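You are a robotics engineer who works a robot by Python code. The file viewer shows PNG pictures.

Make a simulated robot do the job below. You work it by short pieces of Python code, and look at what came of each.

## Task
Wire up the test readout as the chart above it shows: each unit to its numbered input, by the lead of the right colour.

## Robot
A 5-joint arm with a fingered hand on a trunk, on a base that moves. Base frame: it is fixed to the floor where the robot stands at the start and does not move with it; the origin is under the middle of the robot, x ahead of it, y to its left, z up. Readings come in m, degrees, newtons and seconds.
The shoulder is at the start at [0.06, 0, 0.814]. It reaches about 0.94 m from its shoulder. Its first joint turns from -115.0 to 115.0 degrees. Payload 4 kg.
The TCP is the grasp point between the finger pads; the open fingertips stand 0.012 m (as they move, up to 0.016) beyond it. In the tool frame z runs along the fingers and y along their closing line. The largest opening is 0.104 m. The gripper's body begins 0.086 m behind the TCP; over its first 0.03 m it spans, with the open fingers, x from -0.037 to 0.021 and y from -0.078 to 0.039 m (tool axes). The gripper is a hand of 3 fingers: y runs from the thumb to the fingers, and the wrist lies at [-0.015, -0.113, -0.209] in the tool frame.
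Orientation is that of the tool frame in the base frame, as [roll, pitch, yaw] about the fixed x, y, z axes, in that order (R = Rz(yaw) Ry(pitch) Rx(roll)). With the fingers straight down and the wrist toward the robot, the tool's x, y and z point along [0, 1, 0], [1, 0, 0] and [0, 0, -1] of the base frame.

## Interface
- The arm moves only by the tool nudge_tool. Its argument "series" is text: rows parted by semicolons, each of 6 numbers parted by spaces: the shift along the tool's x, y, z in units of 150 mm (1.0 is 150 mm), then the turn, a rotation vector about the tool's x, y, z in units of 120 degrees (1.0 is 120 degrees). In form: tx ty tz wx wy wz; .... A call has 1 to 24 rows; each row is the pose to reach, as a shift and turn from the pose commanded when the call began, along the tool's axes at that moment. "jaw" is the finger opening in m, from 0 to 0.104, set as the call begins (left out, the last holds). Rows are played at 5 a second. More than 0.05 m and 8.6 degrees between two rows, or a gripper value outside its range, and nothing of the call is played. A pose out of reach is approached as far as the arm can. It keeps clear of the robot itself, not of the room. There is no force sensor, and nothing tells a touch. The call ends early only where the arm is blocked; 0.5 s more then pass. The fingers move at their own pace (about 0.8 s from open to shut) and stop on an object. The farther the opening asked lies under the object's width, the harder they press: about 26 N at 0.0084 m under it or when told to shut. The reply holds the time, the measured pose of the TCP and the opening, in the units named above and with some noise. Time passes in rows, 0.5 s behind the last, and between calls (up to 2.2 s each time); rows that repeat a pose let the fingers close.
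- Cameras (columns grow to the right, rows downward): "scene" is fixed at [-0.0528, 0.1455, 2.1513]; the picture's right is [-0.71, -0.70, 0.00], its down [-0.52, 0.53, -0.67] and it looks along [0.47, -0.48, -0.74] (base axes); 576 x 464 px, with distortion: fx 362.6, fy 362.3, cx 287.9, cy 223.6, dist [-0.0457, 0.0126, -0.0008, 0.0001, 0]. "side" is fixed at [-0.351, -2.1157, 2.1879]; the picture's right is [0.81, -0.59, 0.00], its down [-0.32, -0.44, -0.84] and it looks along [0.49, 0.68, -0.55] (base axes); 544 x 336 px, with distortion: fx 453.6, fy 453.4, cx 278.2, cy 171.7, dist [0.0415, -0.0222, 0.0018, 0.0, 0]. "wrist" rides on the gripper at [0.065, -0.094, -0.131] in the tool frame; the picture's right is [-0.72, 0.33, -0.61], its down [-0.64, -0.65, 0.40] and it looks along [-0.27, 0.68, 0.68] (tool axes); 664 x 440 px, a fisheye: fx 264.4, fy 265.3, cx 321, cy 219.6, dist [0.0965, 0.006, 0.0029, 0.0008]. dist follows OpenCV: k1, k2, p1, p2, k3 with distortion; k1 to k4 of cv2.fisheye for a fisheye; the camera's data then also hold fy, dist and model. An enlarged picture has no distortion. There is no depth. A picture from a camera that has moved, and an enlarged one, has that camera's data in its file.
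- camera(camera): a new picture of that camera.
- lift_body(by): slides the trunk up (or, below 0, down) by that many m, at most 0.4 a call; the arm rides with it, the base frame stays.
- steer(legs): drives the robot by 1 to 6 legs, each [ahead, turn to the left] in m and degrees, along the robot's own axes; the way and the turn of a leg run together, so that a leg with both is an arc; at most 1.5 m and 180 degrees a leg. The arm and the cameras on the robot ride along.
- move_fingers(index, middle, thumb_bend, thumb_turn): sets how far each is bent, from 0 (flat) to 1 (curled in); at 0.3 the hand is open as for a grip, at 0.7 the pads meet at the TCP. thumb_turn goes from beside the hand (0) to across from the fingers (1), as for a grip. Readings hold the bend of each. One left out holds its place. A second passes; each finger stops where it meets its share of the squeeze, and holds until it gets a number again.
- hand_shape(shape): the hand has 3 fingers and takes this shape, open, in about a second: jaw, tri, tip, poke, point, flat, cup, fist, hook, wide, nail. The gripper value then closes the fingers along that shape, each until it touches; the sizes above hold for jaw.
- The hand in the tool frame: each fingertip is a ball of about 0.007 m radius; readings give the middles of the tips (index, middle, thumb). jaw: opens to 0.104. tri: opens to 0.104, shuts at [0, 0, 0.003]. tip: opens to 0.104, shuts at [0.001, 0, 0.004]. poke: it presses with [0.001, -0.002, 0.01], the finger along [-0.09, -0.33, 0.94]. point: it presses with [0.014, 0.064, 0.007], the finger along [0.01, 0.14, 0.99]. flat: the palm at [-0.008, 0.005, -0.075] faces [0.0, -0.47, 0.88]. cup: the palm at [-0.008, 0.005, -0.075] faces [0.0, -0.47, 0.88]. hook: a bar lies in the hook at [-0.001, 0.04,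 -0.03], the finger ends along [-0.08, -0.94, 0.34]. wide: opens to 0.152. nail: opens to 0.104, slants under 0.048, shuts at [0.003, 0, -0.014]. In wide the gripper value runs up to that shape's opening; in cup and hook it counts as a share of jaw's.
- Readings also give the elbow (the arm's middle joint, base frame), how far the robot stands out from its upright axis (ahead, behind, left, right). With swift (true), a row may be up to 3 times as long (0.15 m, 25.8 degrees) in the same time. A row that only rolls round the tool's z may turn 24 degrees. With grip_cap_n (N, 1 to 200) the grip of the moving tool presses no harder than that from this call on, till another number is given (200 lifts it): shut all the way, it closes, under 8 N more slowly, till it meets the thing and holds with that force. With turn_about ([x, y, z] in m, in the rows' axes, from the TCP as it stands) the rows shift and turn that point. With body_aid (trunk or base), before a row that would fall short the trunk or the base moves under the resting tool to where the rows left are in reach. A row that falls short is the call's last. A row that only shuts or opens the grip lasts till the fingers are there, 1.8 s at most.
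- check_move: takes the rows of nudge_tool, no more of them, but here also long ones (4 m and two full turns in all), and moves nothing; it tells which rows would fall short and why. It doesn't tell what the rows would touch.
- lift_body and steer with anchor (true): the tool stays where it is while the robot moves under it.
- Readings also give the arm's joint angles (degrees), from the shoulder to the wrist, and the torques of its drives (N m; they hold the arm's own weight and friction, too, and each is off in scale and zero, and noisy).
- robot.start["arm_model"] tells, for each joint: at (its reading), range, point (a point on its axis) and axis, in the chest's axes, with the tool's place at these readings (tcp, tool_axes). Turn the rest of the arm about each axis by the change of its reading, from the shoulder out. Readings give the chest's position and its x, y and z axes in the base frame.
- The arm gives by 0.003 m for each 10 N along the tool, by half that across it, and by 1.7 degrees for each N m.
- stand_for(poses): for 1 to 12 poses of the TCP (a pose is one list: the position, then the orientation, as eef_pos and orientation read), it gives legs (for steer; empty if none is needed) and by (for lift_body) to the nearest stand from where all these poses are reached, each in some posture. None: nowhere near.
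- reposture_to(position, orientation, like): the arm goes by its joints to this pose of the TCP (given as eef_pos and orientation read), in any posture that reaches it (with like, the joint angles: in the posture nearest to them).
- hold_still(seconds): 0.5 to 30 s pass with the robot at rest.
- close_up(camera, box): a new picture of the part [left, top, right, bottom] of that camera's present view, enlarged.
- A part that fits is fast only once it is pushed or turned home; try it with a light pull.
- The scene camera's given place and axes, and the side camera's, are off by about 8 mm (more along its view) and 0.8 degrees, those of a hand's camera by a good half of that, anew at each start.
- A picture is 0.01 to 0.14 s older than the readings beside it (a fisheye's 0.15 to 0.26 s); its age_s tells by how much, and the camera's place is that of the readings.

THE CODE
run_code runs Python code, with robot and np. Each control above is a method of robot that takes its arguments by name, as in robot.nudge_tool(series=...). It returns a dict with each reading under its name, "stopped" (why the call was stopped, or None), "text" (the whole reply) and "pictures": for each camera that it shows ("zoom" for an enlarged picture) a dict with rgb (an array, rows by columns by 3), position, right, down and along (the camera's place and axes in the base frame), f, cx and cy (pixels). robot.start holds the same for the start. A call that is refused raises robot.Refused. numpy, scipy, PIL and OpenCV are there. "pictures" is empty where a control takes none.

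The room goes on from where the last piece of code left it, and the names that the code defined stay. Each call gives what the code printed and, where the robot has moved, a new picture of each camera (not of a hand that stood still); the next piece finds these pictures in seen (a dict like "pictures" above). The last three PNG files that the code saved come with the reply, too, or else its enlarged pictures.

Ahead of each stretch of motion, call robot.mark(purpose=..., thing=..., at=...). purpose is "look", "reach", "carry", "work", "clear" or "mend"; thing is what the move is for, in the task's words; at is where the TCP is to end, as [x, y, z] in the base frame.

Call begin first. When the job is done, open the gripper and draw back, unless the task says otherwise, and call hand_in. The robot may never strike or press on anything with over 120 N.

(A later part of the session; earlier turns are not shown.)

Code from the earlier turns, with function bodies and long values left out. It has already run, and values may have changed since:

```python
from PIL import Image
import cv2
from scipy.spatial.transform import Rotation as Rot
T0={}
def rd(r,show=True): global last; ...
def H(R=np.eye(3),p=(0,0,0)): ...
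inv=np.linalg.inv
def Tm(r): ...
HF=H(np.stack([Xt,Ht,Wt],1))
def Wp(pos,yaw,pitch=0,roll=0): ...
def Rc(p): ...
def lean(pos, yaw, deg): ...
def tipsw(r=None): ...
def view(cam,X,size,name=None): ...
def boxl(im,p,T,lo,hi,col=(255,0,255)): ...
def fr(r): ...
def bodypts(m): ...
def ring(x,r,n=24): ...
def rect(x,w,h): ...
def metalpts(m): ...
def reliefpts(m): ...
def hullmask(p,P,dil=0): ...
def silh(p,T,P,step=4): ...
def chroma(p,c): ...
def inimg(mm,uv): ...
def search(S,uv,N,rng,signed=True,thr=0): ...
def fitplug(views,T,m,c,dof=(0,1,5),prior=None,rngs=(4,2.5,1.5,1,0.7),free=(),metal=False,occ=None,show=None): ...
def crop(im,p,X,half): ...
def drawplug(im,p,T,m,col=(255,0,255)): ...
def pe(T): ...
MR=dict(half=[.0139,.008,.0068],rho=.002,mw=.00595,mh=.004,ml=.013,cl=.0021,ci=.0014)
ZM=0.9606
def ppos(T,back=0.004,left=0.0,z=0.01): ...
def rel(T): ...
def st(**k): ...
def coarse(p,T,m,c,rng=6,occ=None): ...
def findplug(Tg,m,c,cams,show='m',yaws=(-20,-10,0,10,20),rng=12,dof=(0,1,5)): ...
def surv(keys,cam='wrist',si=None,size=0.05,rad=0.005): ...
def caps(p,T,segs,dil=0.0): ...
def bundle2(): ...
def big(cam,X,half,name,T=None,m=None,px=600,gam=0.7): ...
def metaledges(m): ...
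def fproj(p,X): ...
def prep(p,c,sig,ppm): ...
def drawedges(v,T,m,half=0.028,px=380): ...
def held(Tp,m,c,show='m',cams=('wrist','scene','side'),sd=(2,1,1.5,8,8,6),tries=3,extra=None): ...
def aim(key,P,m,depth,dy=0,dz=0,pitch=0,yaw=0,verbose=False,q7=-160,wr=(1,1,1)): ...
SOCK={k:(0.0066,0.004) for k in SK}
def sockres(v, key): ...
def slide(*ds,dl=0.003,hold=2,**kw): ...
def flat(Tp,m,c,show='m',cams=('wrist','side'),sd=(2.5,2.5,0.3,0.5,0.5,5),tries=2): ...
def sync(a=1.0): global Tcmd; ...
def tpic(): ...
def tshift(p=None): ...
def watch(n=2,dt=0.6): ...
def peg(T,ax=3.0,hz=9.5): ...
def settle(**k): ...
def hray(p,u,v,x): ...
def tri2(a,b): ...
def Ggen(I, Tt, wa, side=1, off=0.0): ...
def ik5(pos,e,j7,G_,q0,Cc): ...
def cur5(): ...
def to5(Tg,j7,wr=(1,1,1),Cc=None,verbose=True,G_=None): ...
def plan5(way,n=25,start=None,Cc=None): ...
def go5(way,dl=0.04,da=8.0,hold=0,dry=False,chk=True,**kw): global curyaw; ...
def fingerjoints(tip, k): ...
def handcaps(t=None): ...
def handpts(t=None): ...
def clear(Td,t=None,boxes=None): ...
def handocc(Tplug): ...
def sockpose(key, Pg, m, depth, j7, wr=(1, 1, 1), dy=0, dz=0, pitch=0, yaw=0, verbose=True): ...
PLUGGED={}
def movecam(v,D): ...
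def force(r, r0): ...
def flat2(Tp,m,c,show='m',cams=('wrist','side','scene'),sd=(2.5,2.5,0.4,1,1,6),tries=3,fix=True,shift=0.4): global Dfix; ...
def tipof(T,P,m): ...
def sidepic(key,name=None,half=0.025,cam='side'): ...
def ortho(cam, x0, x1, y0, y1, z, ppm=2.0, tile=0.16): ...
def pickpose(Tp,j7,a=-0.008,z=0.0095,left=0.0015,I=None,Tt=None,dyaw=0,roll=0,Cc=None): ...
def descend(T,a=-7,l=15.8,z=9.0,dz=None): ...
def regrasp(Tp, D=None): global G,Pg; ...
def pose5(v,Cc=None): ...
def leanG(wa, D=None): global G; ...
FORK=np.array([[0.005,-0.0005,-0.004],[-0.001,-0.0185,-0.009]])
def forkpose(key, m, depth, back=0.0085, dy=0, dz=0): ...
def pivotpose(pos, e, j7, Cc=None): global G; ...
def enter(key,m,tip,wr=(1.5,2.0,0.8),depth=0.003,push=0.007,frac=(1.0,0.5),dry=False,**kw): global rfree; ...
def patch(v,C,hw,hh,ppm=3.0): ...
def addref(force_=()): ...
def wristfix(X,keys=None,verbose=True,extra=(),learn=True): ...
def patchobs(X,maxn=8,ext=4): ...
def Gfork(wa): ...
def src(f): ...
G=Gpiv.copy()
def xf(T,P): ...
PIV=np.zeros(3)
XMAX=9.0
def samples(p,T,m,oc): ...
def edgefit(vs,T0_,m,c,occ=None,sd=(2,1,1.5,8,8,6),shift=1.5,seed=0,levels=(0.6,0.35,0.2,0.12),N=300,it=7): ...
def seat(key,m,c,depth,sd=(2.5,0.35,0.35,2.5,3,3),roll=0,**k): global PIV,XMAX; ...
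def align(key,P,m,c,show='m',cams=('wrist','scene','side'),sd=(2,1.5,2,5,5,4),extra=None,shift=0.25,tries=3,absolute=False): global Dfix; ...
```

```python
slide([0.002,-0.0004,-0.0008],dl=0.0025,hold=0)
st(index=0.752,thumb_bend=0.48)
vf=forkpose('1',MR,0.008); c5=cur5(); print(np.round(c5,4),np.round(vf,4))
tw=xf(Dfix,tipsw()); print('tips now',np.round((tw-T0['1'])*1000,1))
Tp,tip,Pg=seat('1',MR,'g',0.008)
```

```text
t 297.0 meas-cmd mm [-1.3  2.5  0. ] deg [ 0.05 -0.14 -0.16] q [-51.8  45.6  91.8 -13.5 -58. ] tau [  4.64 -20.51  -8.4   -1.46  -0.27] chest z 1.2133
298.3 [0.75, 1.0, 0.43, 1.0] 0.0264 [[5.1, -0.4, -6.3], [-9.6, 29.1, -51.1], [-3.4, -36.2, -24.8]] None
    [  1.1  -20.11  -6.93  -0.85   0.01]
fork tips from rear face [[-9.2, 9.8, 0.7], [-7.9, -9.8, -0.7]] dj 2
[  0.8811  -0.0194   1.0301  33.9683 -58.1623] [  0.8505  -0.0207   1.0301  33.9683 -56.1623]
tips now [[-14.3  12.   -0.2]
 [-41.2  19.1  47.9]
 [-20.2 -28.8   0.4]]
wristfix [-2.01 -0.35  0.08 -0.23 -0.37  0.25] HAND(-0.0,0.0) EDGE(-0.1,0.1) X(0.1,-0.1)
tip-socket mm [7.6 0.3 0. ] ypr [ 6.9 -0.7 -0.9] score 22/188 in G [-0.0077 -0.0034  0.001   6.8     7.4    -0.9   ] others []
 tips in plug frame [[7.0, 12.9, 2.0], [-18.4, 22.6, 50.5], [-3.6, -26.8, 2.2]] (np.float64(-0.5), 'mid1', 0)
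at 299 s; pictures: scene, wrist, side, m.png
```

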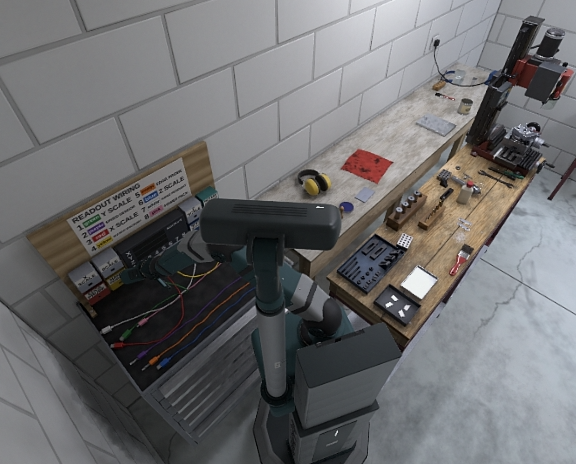

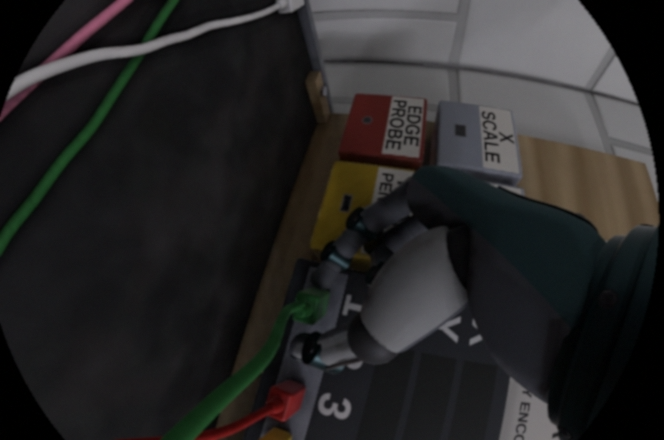

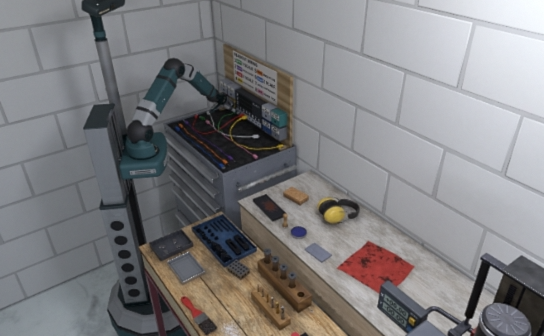

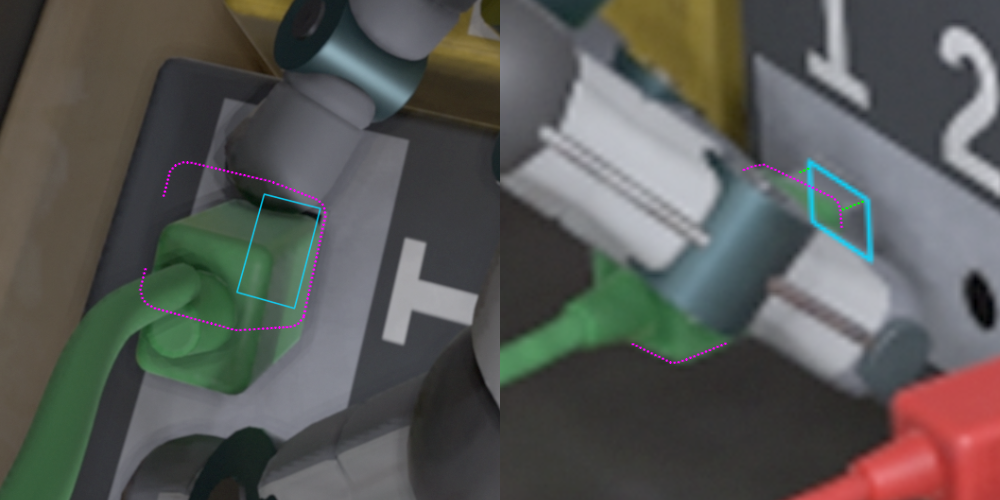

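```python
def seat(key,m,c,depth,sd=(2.5,0.35,0.35,2.5,3,3),yaw=0,pitch=0,roll=0,**k):
    global PIV,XMAX
    PIV=np.array([m['half'][0]+m['ml']-depth*0.6,0,0]); Ts=Wp(T0[key]+[depth*0.4,0,0],yaw,pitch,roll)@H(p=-PIV); XMAX=T0[key][0]-0.0005
    try: T,tip,P=align(key,inv(Tm(last)@G)@Ts,m,c,sd=sd,absolute=True,**k)
    finally: PIV=np.zeros(3); XMAX=9.0
    print(' tips in plug frame',np.round(xf(inv(P)@inv(G),np.array(last['fingertips']))*1000,1).tolist(),clear([Tm(last)])['panel']); return T,tip,P
Tp,tip,Pg=seat('1',MR,'g',0.006,yaw=16,sd=(2.5,0.8,0.5,3,4,5))
big('side',T0['1']+[-0.015,0,0],0.04,'b1',px=600)
```

```text
wristfix [-0.94  0.36  0.24 -0.16 -0.19 -0.01] HAND(0.1,-0.2) EDGE(-0.4,0.2) X(0.2,-0.0)
tip-socket mm [ 5.3  0.6 -0.1] ypr [16.2  2.6  0.3] score 53/185 in G [-0.0099 -0.008   0.0027 16.5    10.4     1.6   ] others []
 tips in plug frame [[12.6, 15.4, 1.1], [-13.4, 30.2, 47.9], [-4.5, -22.0, 1.2]] (np.float64(-0.5), 'mid1', 0)
at 299 s; pictures: m.png, b1.png
```

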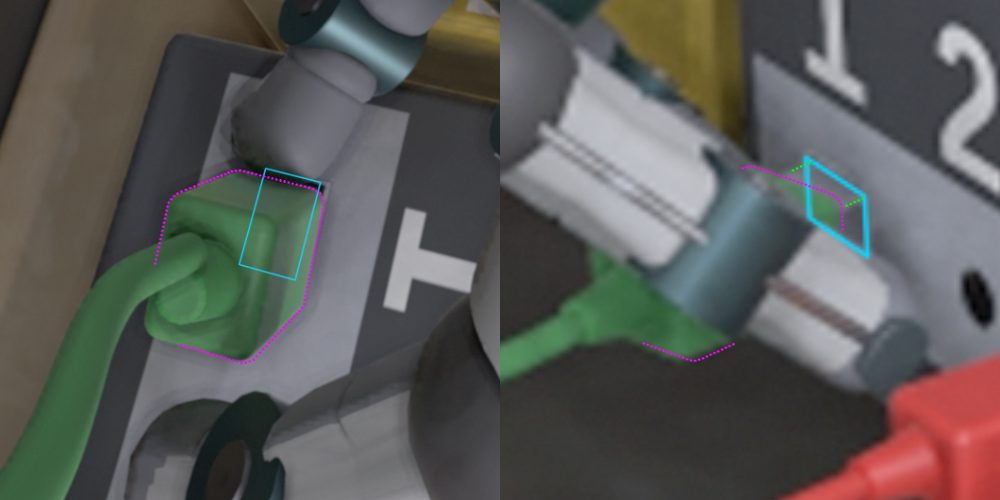

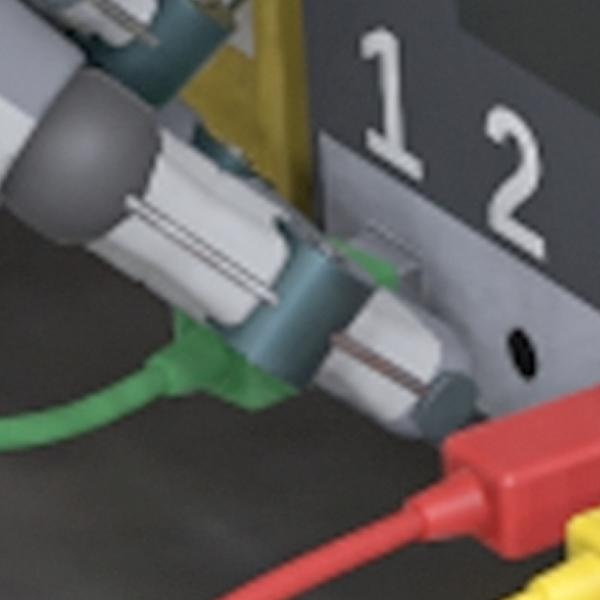

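```python
robot.mark(purpose='mend',thing='green plug in input 1',at=[0.862,-0.017,1.031])
slide([-0.002,0.0008,0],hold=0,grip_cap_n=3)
st(thumb_bend=0.64)
slide([-0.004,0.0017,0],[-0.010,0,0],dl=0.004,hold=1); fr(last)
Tp,tip,Pg=seat('1',MR,'g',0.005,yaw=4,sd=(2.5,0.6,0.5,3,4,6))
```

```text
t 299.9 meas-cmd mm [ 2.1  0.7 -2. ] deg [ 0.03 -0.02 -0.13] q [-51.8  45.7  91.8 -13.7 -58.1] tau [ -0.45 -20.2   -6.66  -0.83   0.09] chest z 1.214
301.1 [0.75, 1.0, 0.53, 1.0] 0.0165 [[6.4, -0.7, -6.8], [-9.6, 29.1, -51.1], [-2.9, -27.6, -17.9]] None
    [ -0.63 -20.15  -6.51  -0.94   0.08]
t 302.8 meas-cmd mm [ 1.8 -0.8 -1.4] deg [ 0.16 -0.08  0.31] q [-52.3  44.1  94.9 -15.2 -57.8] tau [ -0.48 -19.22  -6.24  -0.73   0.11] chest z 1.214
302.8 [0.75, 1.0, 0.57, 1.0] 0.0143 [[6.1, -2.0, -4.4], [-9.6, 29.1, -51.1], [-3.1, -27.4, -16.9]] None
wristfix [-1.69  0.2   0.5  -0.09 -0.16  0.18] EDGE(-0.4,0.1) X(0.3,0.0) xx(0.0,-0.3)
tip-socket mm [ 6.  -0.1 -0.2] ypr [1.6 1.  1. ] score 50/168 in G [ 0.0059 -0.0028  0.0005  0.9     8.7    -0.1   ] others []
 tips in plug frame [[-7.0, 12.8, -2.2], [-35.5, 21.6, 47.8], [-9.2, -16.8, 0.5]] (np.float64(15.5), 'mid1', 0)
at 303 s; pictures: scene, wrist, side, m.png
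```

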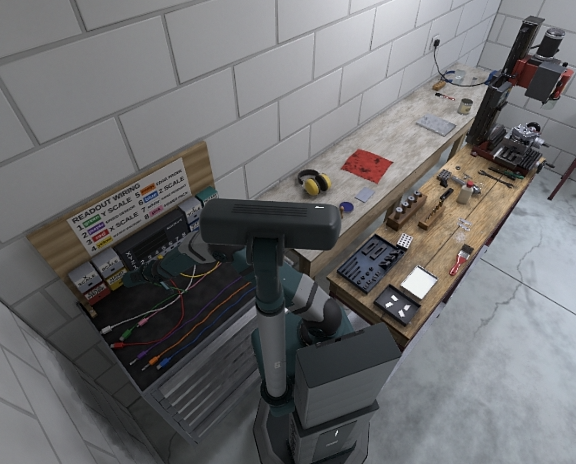

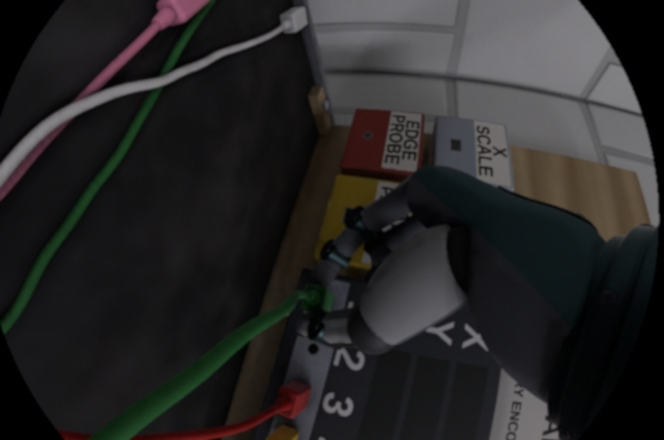

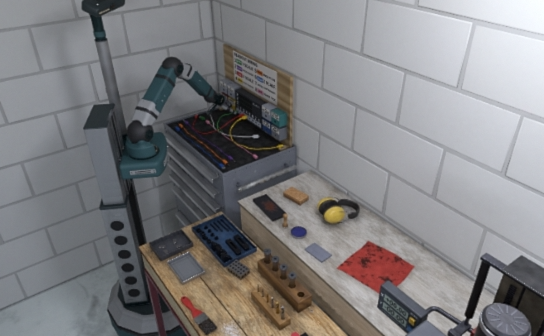

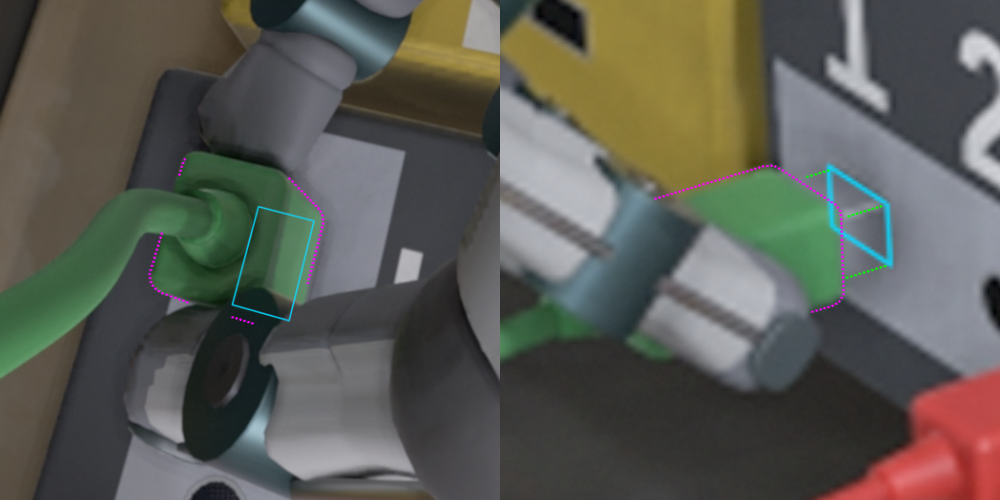

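```python
robot.mark(purpose='work',thing='green plug home in input 1',at=[0.862,-0.0195,1.03])
vf=forkpose('1',MR,0.006,back=0.0075); c5=cur5(); print(np.round(c5,4),np.round(vf,4))
go5([np.r_[vf[0]+0.002,c5[1],vf[2],vf[3],(c5[4]+vf[4])/2],vf],dl=0.005,chk=False,grip_cap_n=3)
slide([0,0,0],hold=0,grip_cap_n=12) if False else None
Tp,tip,Pg=seat('1',MR,'g',0.006,sd=(2.5,0.6,0.5,3,4,5))
```

```text
fork tips from rear face [[-8.1, 9.8, 0.7], [-6.9, -9.8, -0.7]] dj 2
[  0.8651  -0.0169   1.0301  33.98   -57.7459] [  0.8495  -0.0207   1.03    33.98   -55.7459]
clear mm {'panel': (np.float64(17.3), 'mid1', 0), 'board': (np.float64(63.3), 'mid1', 0), 'mat': (np.float64(61.9), 'idxtip', 14)}
t 304.3 meas-cmd mm [ 2.2 -0.8 -1. ] deg [ 0.19 -0.02 -0.04] q [-52.5  42.1  98.7 -16.9 -55.6] tau [ -0.1  -19.4   -6.19  -0.9    0.05] chest z 1.214
wristfix [-3.03  0.33 -1.18 -0.31 -0.1   0.25] EDGE(-0.1,0.0) X(0.1,-0.1)
tip-socket mm [ 5.6 -0.4 -0.2] ypr [6.6 0.1 0.6] score 56/187 in G [ 0.0223 -0.0016 -0.0003  6.9     7.2    -1.4   ] others []
 tips in plug frame [[-23.1, 14.9, -1.0], [-48.2, 24.0, 48.3], [-26.1, -13.4, -1.4]] (np.float64(29.6), 'mid1', 0)
at 304 s; pictures: scene, wrist, side, m.png
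```

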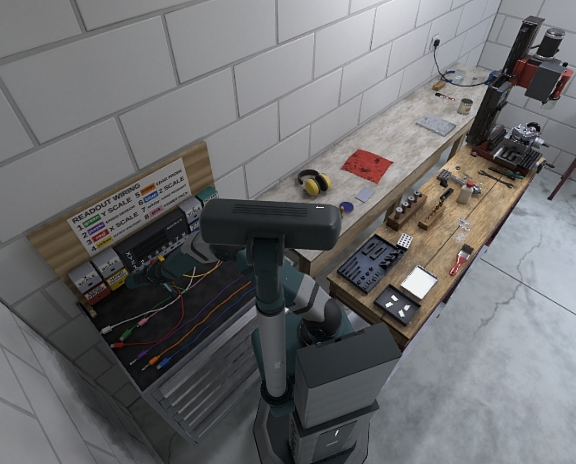

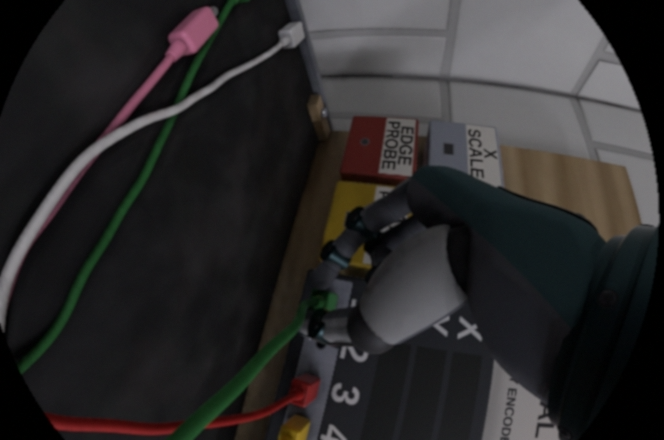

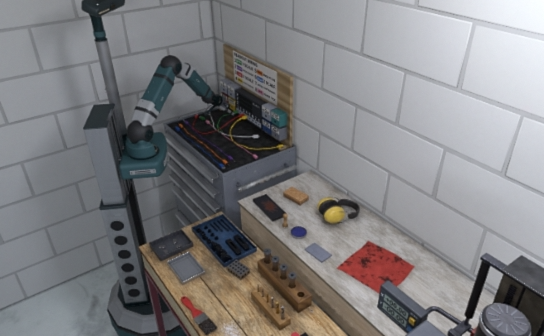

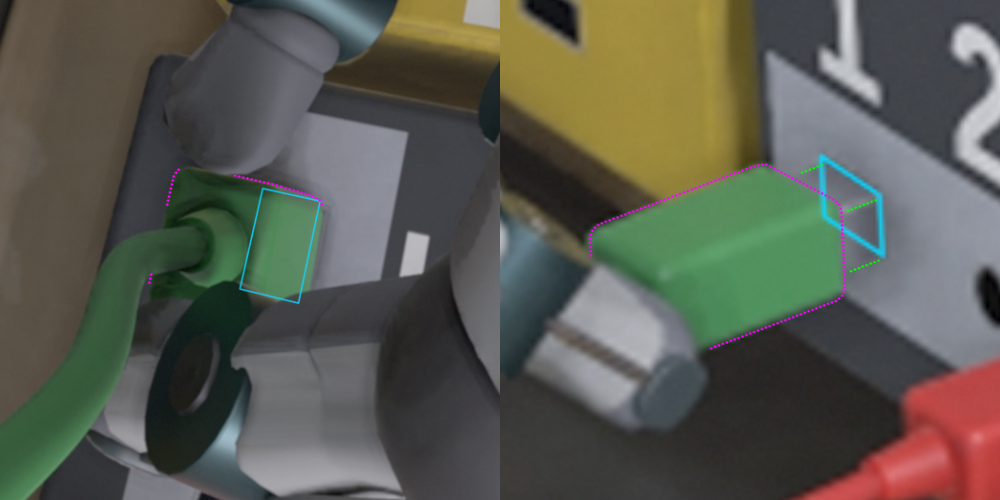

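```python
slide([0.002,0,0],hold=0,grip_cap_n=12)
st(index=0.75,thumb_bend=0.64); rfree=last
slide([0.018,0,0],dl=0.003,hold=1); fr(last); print(force(last,rfree))
Tp,tip,Pg=seat('1',MR,'g',0.011)
```

```text
t 304.8 meas-cmd mm [ 0.6  0.5 -1.9] deg [ 0.19 -0.02 -0.14] q [-52.4  42.3  98.3 -16.7 -55.7] tau [ -0.29 -18.91  -6.27  -0.9    0.08] chest z 1.214
305.9 [0.74, 1.0, 0.68, 1.0] 0.0055 [[6.5, -0.6, -1.4], [-9.6, 29.1, -51.1], [0.9, -18.8, -8.6]] None
    [  0.36 -18.72  -7.44  -1.18  -0.02]
t 307.5 meas-cmd mm [-7.7 -1.1  1.9] deg [-0.25  0.08 -0.65] q [-51.8  43.6  95.5 -14.7 -55.8] tau [ 11.89 -20.62 -13.52  -3.68  -0.9 ] chest z 1.2145
307.5 [0.75, 1.0, 0.59, 0.99] 0.008 [[6.3, -0.4, -4.0], [-9.6, 29.1, -51.1], [4.1, -22.6, -11.8]] None
[-23.    8.7   2. ]
wristfix [-2.62  0.03 -0.42 -0.12 -0.11  0.1 ] HAND(0.0,-0.1) EDGE(-0.4,0.1) X(0.2,-0.0)
tip-socket mm [ 9.1  0.3 -0. ] ypr [ 5.8 -2.6  0.4] score 46/154 in G [ 0.0149 -0.0001 -0.0044  7.      4.4    -1.3   ] others []
 tips in plug frame [[-15.1, 13.4, 3.1], [-38.9, 21.7, 55.1], [-20.9, -9.2, -0.8]] (np.float64(19.2), 'mid1', 0)
at 308 s; pictures: scene, wrist, side, m.png
```

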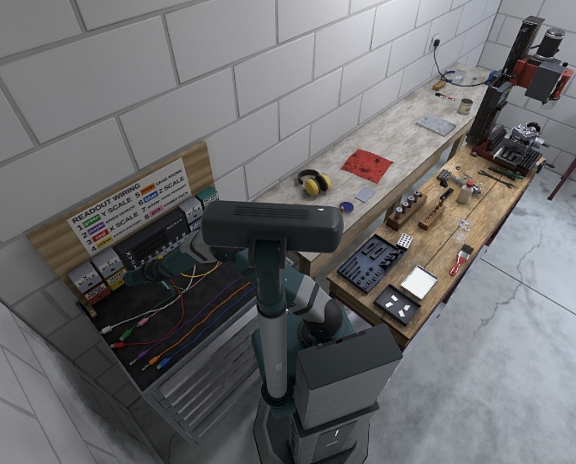

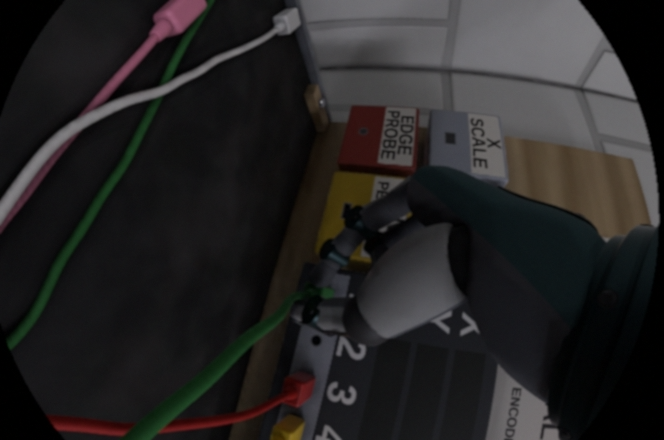

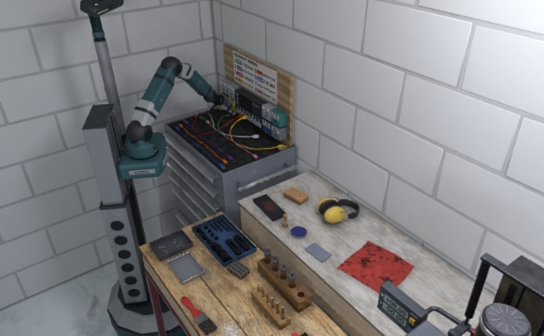

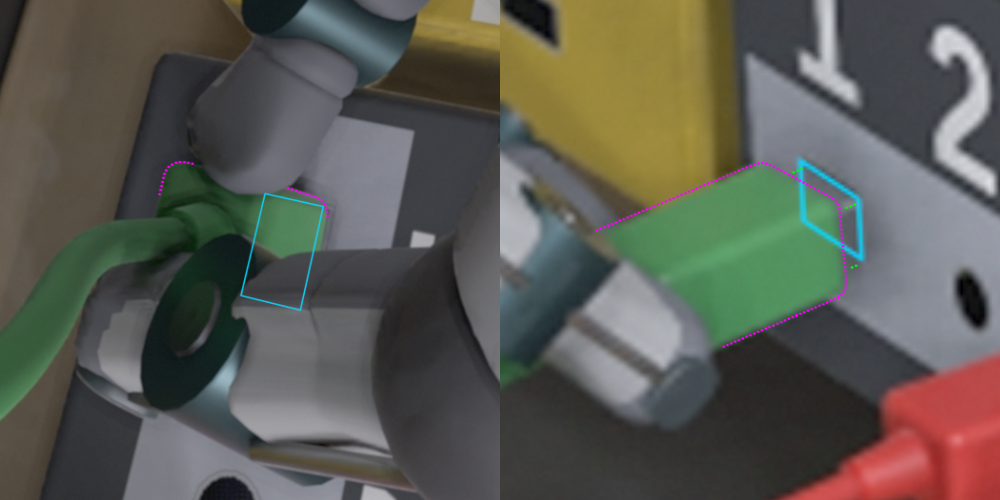

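```python
slide([0.0,0.0045,0.0012],[0.001,0,0],dl=0.0016,hold=1); fr(last); print(force(last,rfree))
Tp,tip,Pg=seat('1',MR,'g',0.011)
```

```text
t 308.6 meas-cmd mm [-7.7 -3.3  1.5] deg [-0.27  0.53 -0.55] q [-52.   43.7  94.8 -13.7 -55.7] tau [  7.04 -22.22 -14.32  -4.17  -0.77] chest z 1.2145
308.6 [0.75, 1.0, 0.58, 0.98] 0.009 [[6.3, -0.4, -4.0], [-9.6, 29.1, -51.1], [6.0, -24.0, -12.7]] None
[-20.4   2.4  -0.4]
wristfix [-2.01 -1.63 -0.77  0.06 -0.07  0.05] HAND(-0.1,-0.1) EDGE(-0.3,0.1) X(0.3,0.0)
tip-socket mm [9.3 0.4 0.1] ypr [ 5.8 -2.6  0.7] score 47/162 in G [ 0.0134 -0.0007 -0.0045  7.      3.9    -1.2   ] others []
 tips in plug frame [[-13.6, 13.8, 3.5], [-37.0, 22.1, 55.6], [-21.4, -9.6, -1.7]] (np.float64(18.0), 'mid1', 0)
at 309 s; pictures: scene, wrist, side, m.png
```

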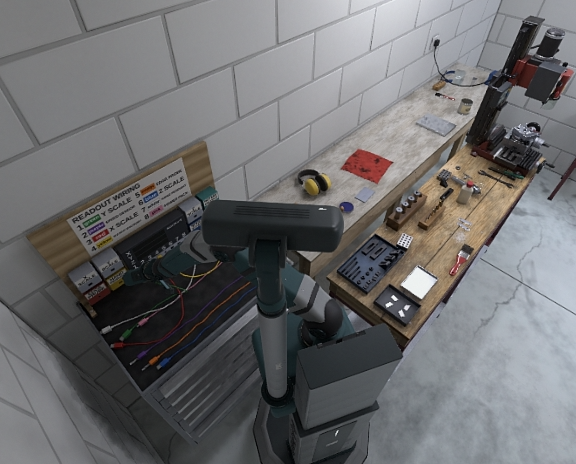

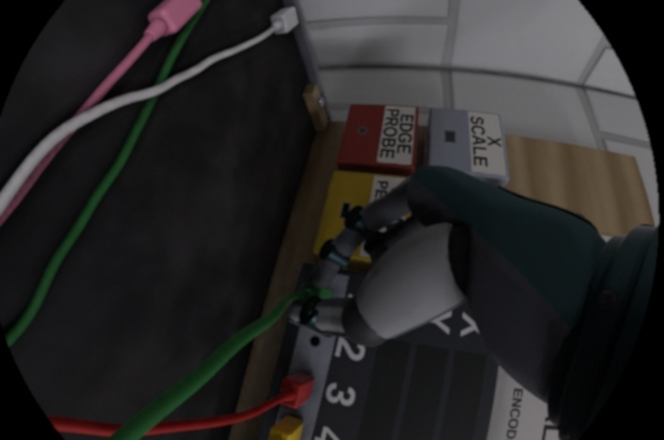

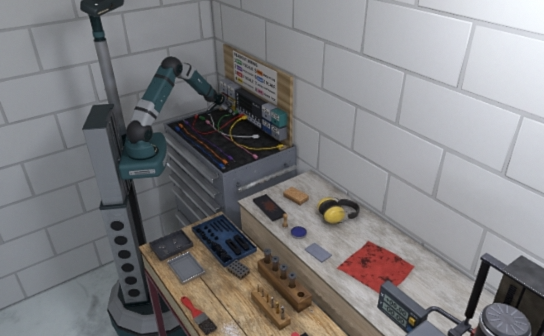

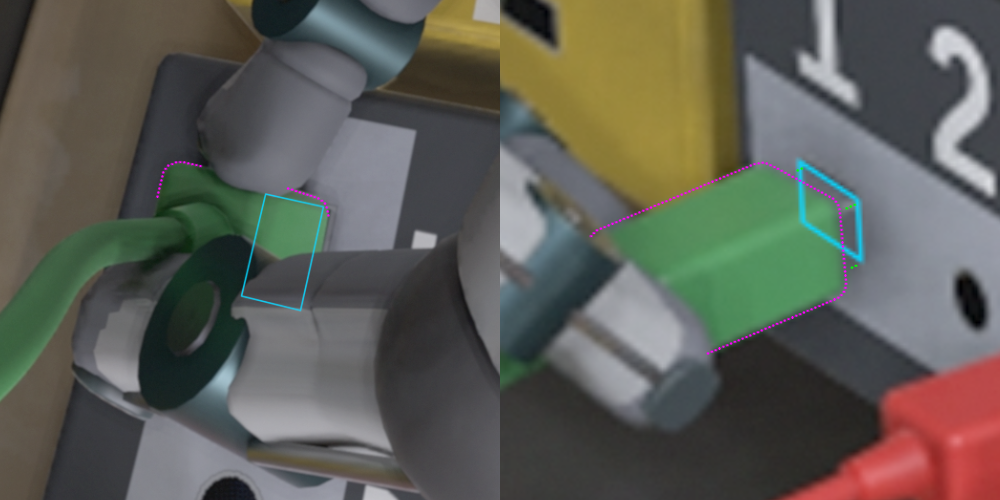

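```python
slide([-0.0035,0.005,0.0008],[0.005,0.0005,0],dl=0.002,hold=1); fr(last); print(force(last,rfree))
Tp,tip,Pg=seat('1',MR,'g',0.011)
```

```text
t 310.7 meas-cmd mm [ 0.4 -1.6 -2.1] deg [ 0.06  0.37 -0.11] q [-52.4  44.9  92.7 -13.2 -55.6] tau [ -1.1  -20.93  -9.05  -2.     0.  ] chest z 1.2148
310.7 [0.76, 1.0, 0.58, 1.0] 0.0082 [[4.5, -2.3, -8.4], [-9.6, 29.1, -51.1], [0.0, -24.7, -13.6]] None
[-1.2 -2.8 -2.4]
wristfix [-0.96  0.37 -0.72 -0.03 -0.17  0.01] 2(-0.1,-0.1) HAND(0.1,0.0) EDGE(-0.4,0.1) X(0.2,-0.0) xx(0.1,-0.2)
tip-socket mm [ 9.2 -0.3  0. ] ypr [-4.  -0.7 -0.8] score 35/118 in G [ 0.0031 -0.006   0.0006 -3.4     5.5    -4.1   ] others []
 tips in plug frame [[-7.1, 13.2, 2.4], [-31.7, 19.2, 51.1], [-5.3, -9.6, -2.4]] (np.float64(8.7), 'mid1', 0)
at 311 s; pictures: scene, wrist, side, m.png
```

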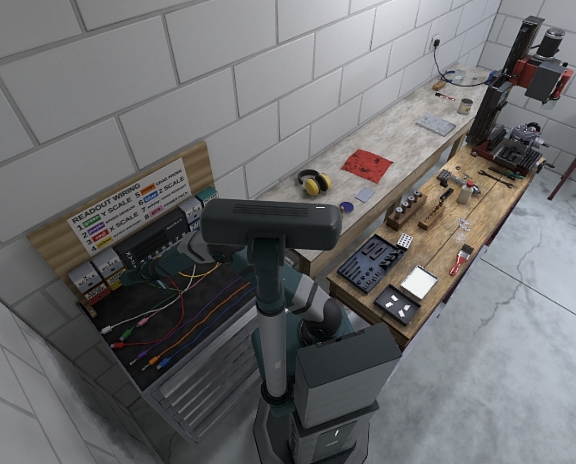

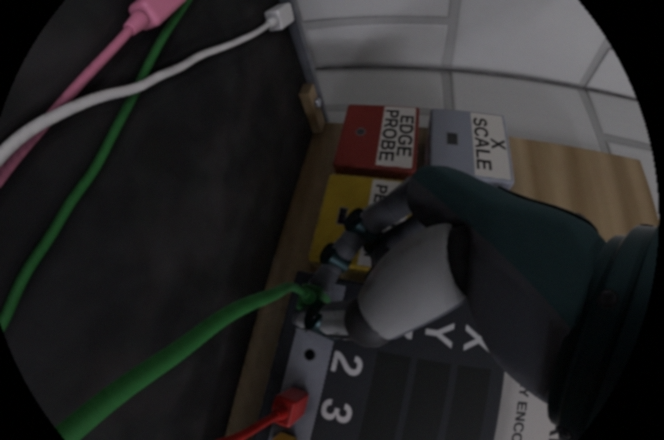

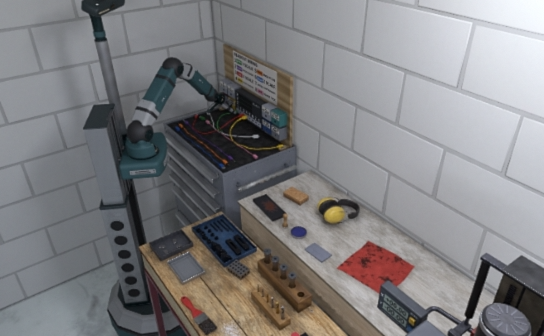

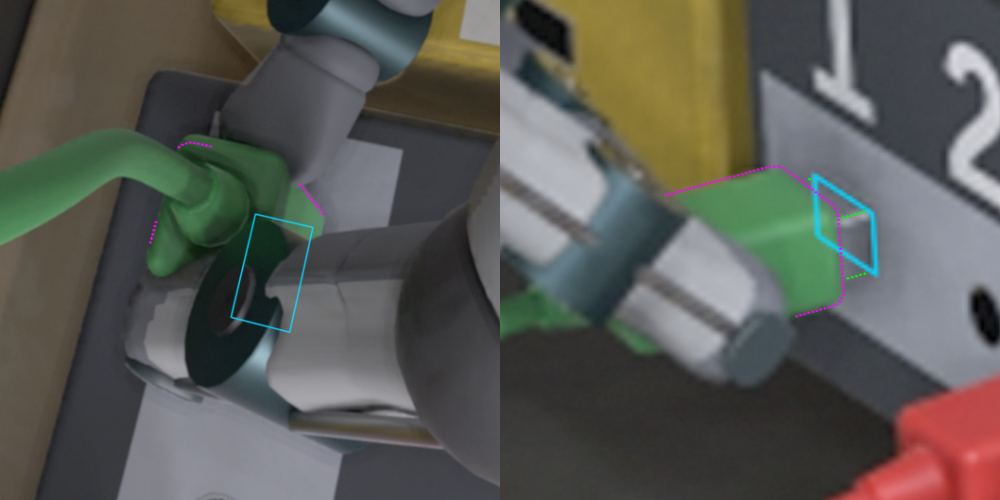

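```python
def forkpose(key,m,depth,back=0.0085,dy=0,dz=0,e=None):
    c5=cur5(); rear=T0[key]+[depth-m['ml']-2*m['half'][0],0,0]
    if e is not None: c5[3]=e
    def tips(v): return xf(pose5(v)@HF,FORK)
    dj=min(range(-24,25,2),key=lambda d:(lambda t:(t[0,0]-t[1,0])**2+0.5*(t[0,2]-t[1,2])**2)(tips(c5+[0,0,0,0,d]))+(d*0.3e-4)**2)
    v=c5+[0,0,0,0,dj]; v[:3]+=rear+[-back,dy,dz]-tips(v).mean(0); print('fork tips from rear face',np.round((tips(v)-rear)*1000,1).tolist(),'dj',dj,clear([H(p=[back+0.001,0,0])@pose5(v)])['panel']); return v
for e in (34,42,48,52): forkpose('1',MR,0.009,e=e)
print(np.round(FORK*1000,1))
```

```text
fork tips from rear face [[-9.1, 9.8, 0.7], [-7.9, -9.8, -0.7]] dj 0 (np.float64(20.3), 'mid1', 0)
fork tips from rear face [[-8.8, 9.8, 0.5], [-8.2, -9.8, -0.5]] dj 2 (np.float64(15.0), 'mid1', 0)
fork tips from rear face [[-8.5, 9.8, 0.3], [-8.5, -9.8, -0.3]] dj 4 (np.float64(10.9), 'mid1', 0)
fork tips from rear face [[-8.5, 9.8, 0.0], [-8.5, -9.8, -0.0]] dj 4 (np.float64(9.1), 'mid1', 0)
[[  5.   -0.5  -4. ]
 [ -1.  -18.5  -9. ]]
at 311 s; pictures: none, as the robot has not moved
```

```python
st(index=0.752,thumb_bend=0.50)
vf=forkpose('1',MR,0.009,back=0.008,e=50,dy=-0.0005); c5=cur5(); print(np.round(c5,4),np.round(vf,4))
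go5([np.r_[vf[0]+0.006,c5[1]-0.003,vf[2],42,(c5[4]+vf[4])/2],np.r_[vf[0]+0.001,c5[1]-0.005,vf[2],47,vf[4]-1],vf],dl=0.006,da=5,chk=False,grip_cap_n=18)
st(index=0.76,thumb_bend=0.67); rfree=last
Tp,tip,Pg=seat('1',MR,'g',0.009)
```

```text
311.6 [0.75, 1.0, 0.51, 1.0] 0.0185 [[4.1, -2.3, -6.0], [-9.6, 29.1, -51.1], [-3.1, -29.7, -19.2]] None
    [ -0.25 -20.26  -6.4   -0.86   0.1 ]
fork tips from rear face [[-8.0, 9.3, 0.1], [-8.0, -10.3, -0.1]] dj 4 (np.float64(9.9), 'mid1', 0)
[  0.872   -0.0107   1.032   33.9844 -55.7805] [  0.8519  -0.0212   1.0302  50.     -51.7805]
clear mm {'panel': (np.float64(9.3), 'mid1', 0), 'board': (np.float64(55.3), 'mid1', 0), 'mat': (np.float64(64.0), 'idxtip', 74)}
t 313.1 meas-cmd mm [ 1.1  1.  -1.3] deg [ 0.12 -0.12  0.06] q [-52.2  44.8  84.9  10.1 -51.8] tau [  0.01 -20.11  -7.02  -0.64   0.07] chest z 1.214
314.4 [0.74, 1.0, 0.7, 1.0] 0.0008 [[3.1, 0.3, -3.0], [-9.6, 29.1, -51.1], [-1.7, -13.6, -5.7]] None
    [  1.7  -22.16  -9.48  -1.66  -0.07]
wristfix [-1.21 -0.84 -1.65  0.01 -0.18 -0.03] 2(-0.1,-0.0) EDGE(-0.1,0.2) X(0.1,-0.1)
tip-socket mm [ 8.9 -0.1  0.1] ypr [-1.2 -0.9 -1.4] score 51/149 in G [ 0.023   0.004   0.0058  2.4    -9.7    -0.1   ] others []
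 tips in plug frame [[-21.6, 8.4, -0.9], [-36.0, 16.2, 54.1], [-20.4, -6.4, -2.4]] (np.float64(19.6), 'mid1', 0)
at 314 s; pictures: scene, wrist, side, m.png
```

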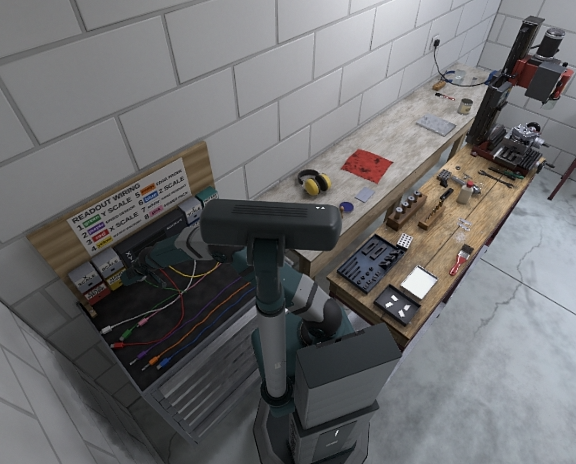

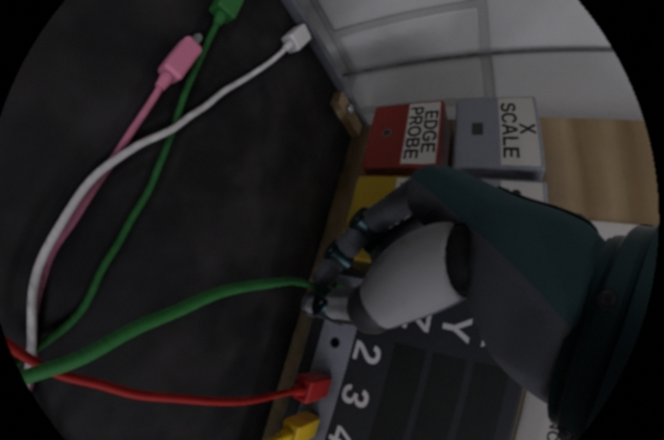

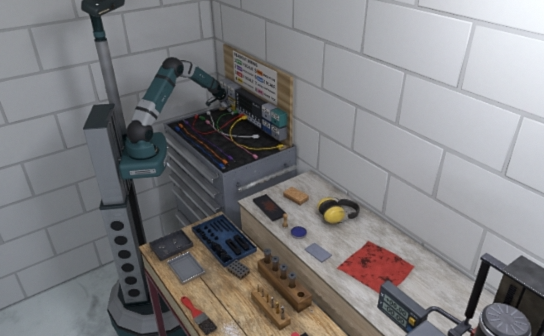

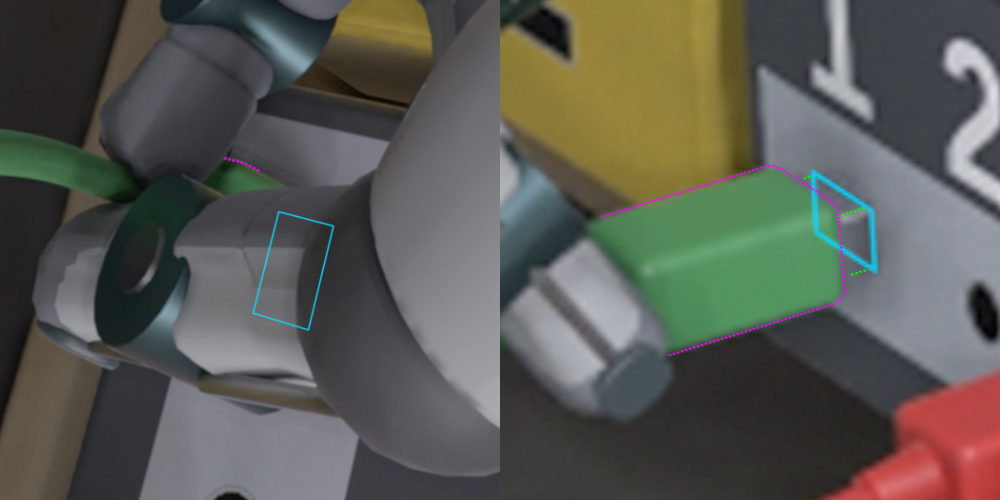

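```python
slide([0.004,0,0.0006],[0.009,0,0],dl=0.003,hold=1); fr(last); print(force(last,rfree))
Tp,tip,Pg=seat('1',MR,'g',0.012)
```

```text
t 316.1 meas-cmd mm [-3.5 -0.4 -2. ] deg [-0.05  0.16 -0.29] q [-51.8  46.3  82.   12.  -51.9] tau [  3.02 -24.17 -12.15  -3.39  -0.38] chest z 1.2138
316.1 [0.76, 1.0, 0.67, 1.0] 0.0027 [[6.4, -0.1, -7.6], [-9.6, 29.1, -51.1], [0.1, -16.9, -7.7]] None
[-8.8 -1.3  0.3]
wristfix [-0.43 -0.56 -0.08  0.06 -0.16 -0.02] 2(-0.0,-0.1) EDGE(-0.2,0.2) X(0.2,-0.1)
tip-socket mm [13.6 -0.   0. ] ypr [ 0.1 -0.3 -1.1] score 40/126 in G [ 0.017   0.0038  0.0041  4.2    -9.4    -0.1   ] others []
 tips in plug frame [[-20.5, 8.2, 1.3], [-29.6, 17.4, 54.5], [-17.5, -9.0, -2.5]] (np.float64(9.2), 'mid1', 0)
at 316 s; pictures: scene, wrist, side, m.png
```

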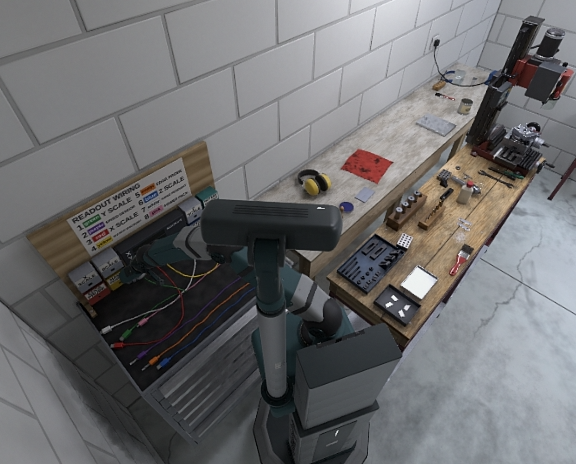

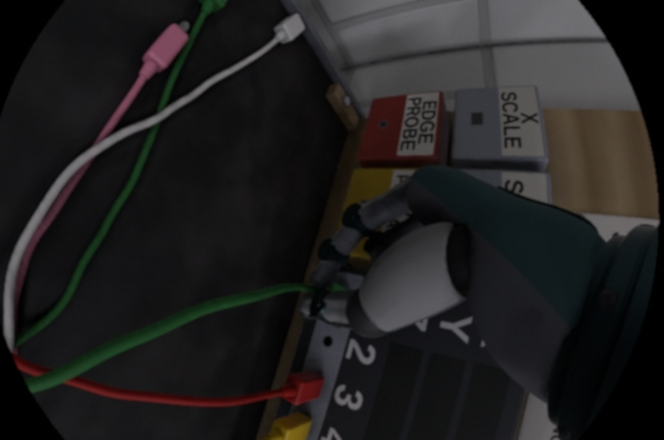

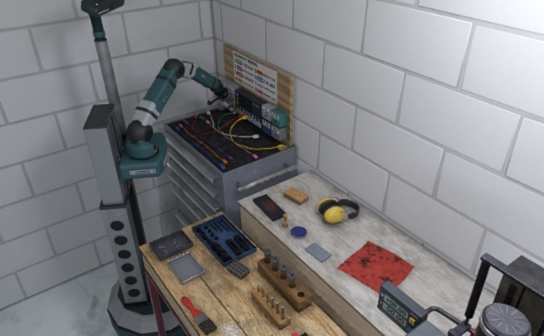

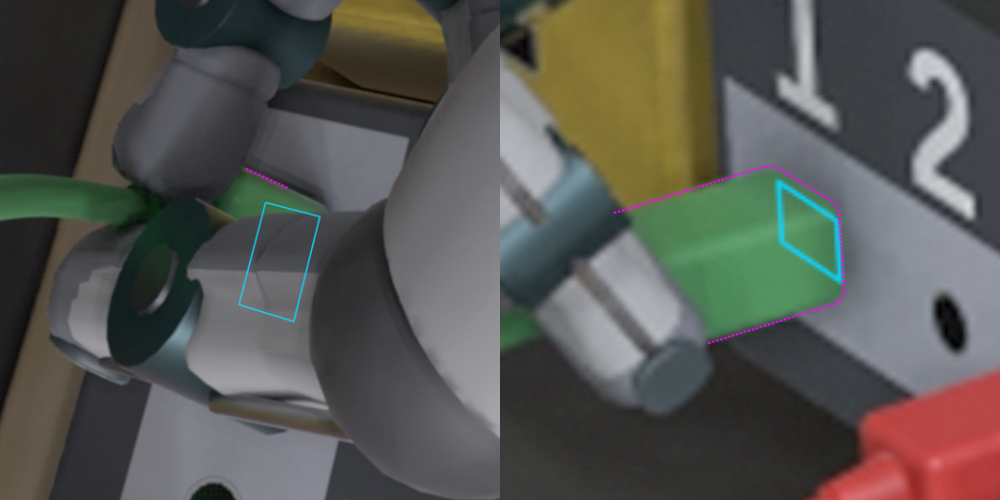

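```python
robot.mark(purpose='work',thing='light pull on the green plug in input 1',at=[0.853,-0.021,1.031])
slide([-0.0115,0,0],dl=0.003,hold=0); fr(last); print(force(last,rfree))
st(index=0.752,thumb_bend=0.45)
Tp,tip,Pg=seat('1',MR,'g',0.013)
PLUGGED['1']='g'
im=ortho('scene',0.5,0.95,-0.1,0.25,ZM+0.006,ppm=2.4); Image.fromarray(im).save('o2.png')
```

```text
t 317.4 meas-cmd mm [ 3.1 -0.2 -2.6] deg [ 0.04 -0.09 -0.19] q [-52.   45.1  84.2  10.6 -51.7] tau [ -2.86 -20.5   -6.35  -0.12   0.21] chest z 1.2139
317.4 [0.75, 1.0, 0.7, 1.0] 0.0025 [[5.2, -0.6, -7.3], [-9.6, 29.1, -51.1], [-2.9, -16.0, -7.0]] None
[ 9.3 -2.9  0.3]
318.5 [0.75, 1.0, 0.45, 1.0] 0.027 [[4.4, -1.5, -5.0], [-9.6, 29.1, -51.1], [-6.6, -36.7, -25.1]] None
    [ -0.28 -20.29  -6.93  -0.63   0.07]
wristfix [-1.31 -0.49 -0.16 -0.16 -0.1   0.15] EDGE(-0.1,0.1) X(0.1,-0.1)
tip-socket mm [13.5 -0.1 -0.2] ypr [ 0.9  0.8 -1.3] score 67/190 in G [ 0.0249  0.0019  0.0033  4.7    -8.1    -0.2   ] others []
 tips in plug frame [[-25.1, 9.7, 1.2], [-38.3, 20.1, 55.7], [-32.5, -31.2, 7.3]] (np.float64(16.2), 'mid1', 0)
at 319 s; pictures: scene, wrist, side, m.png, o2.png
```

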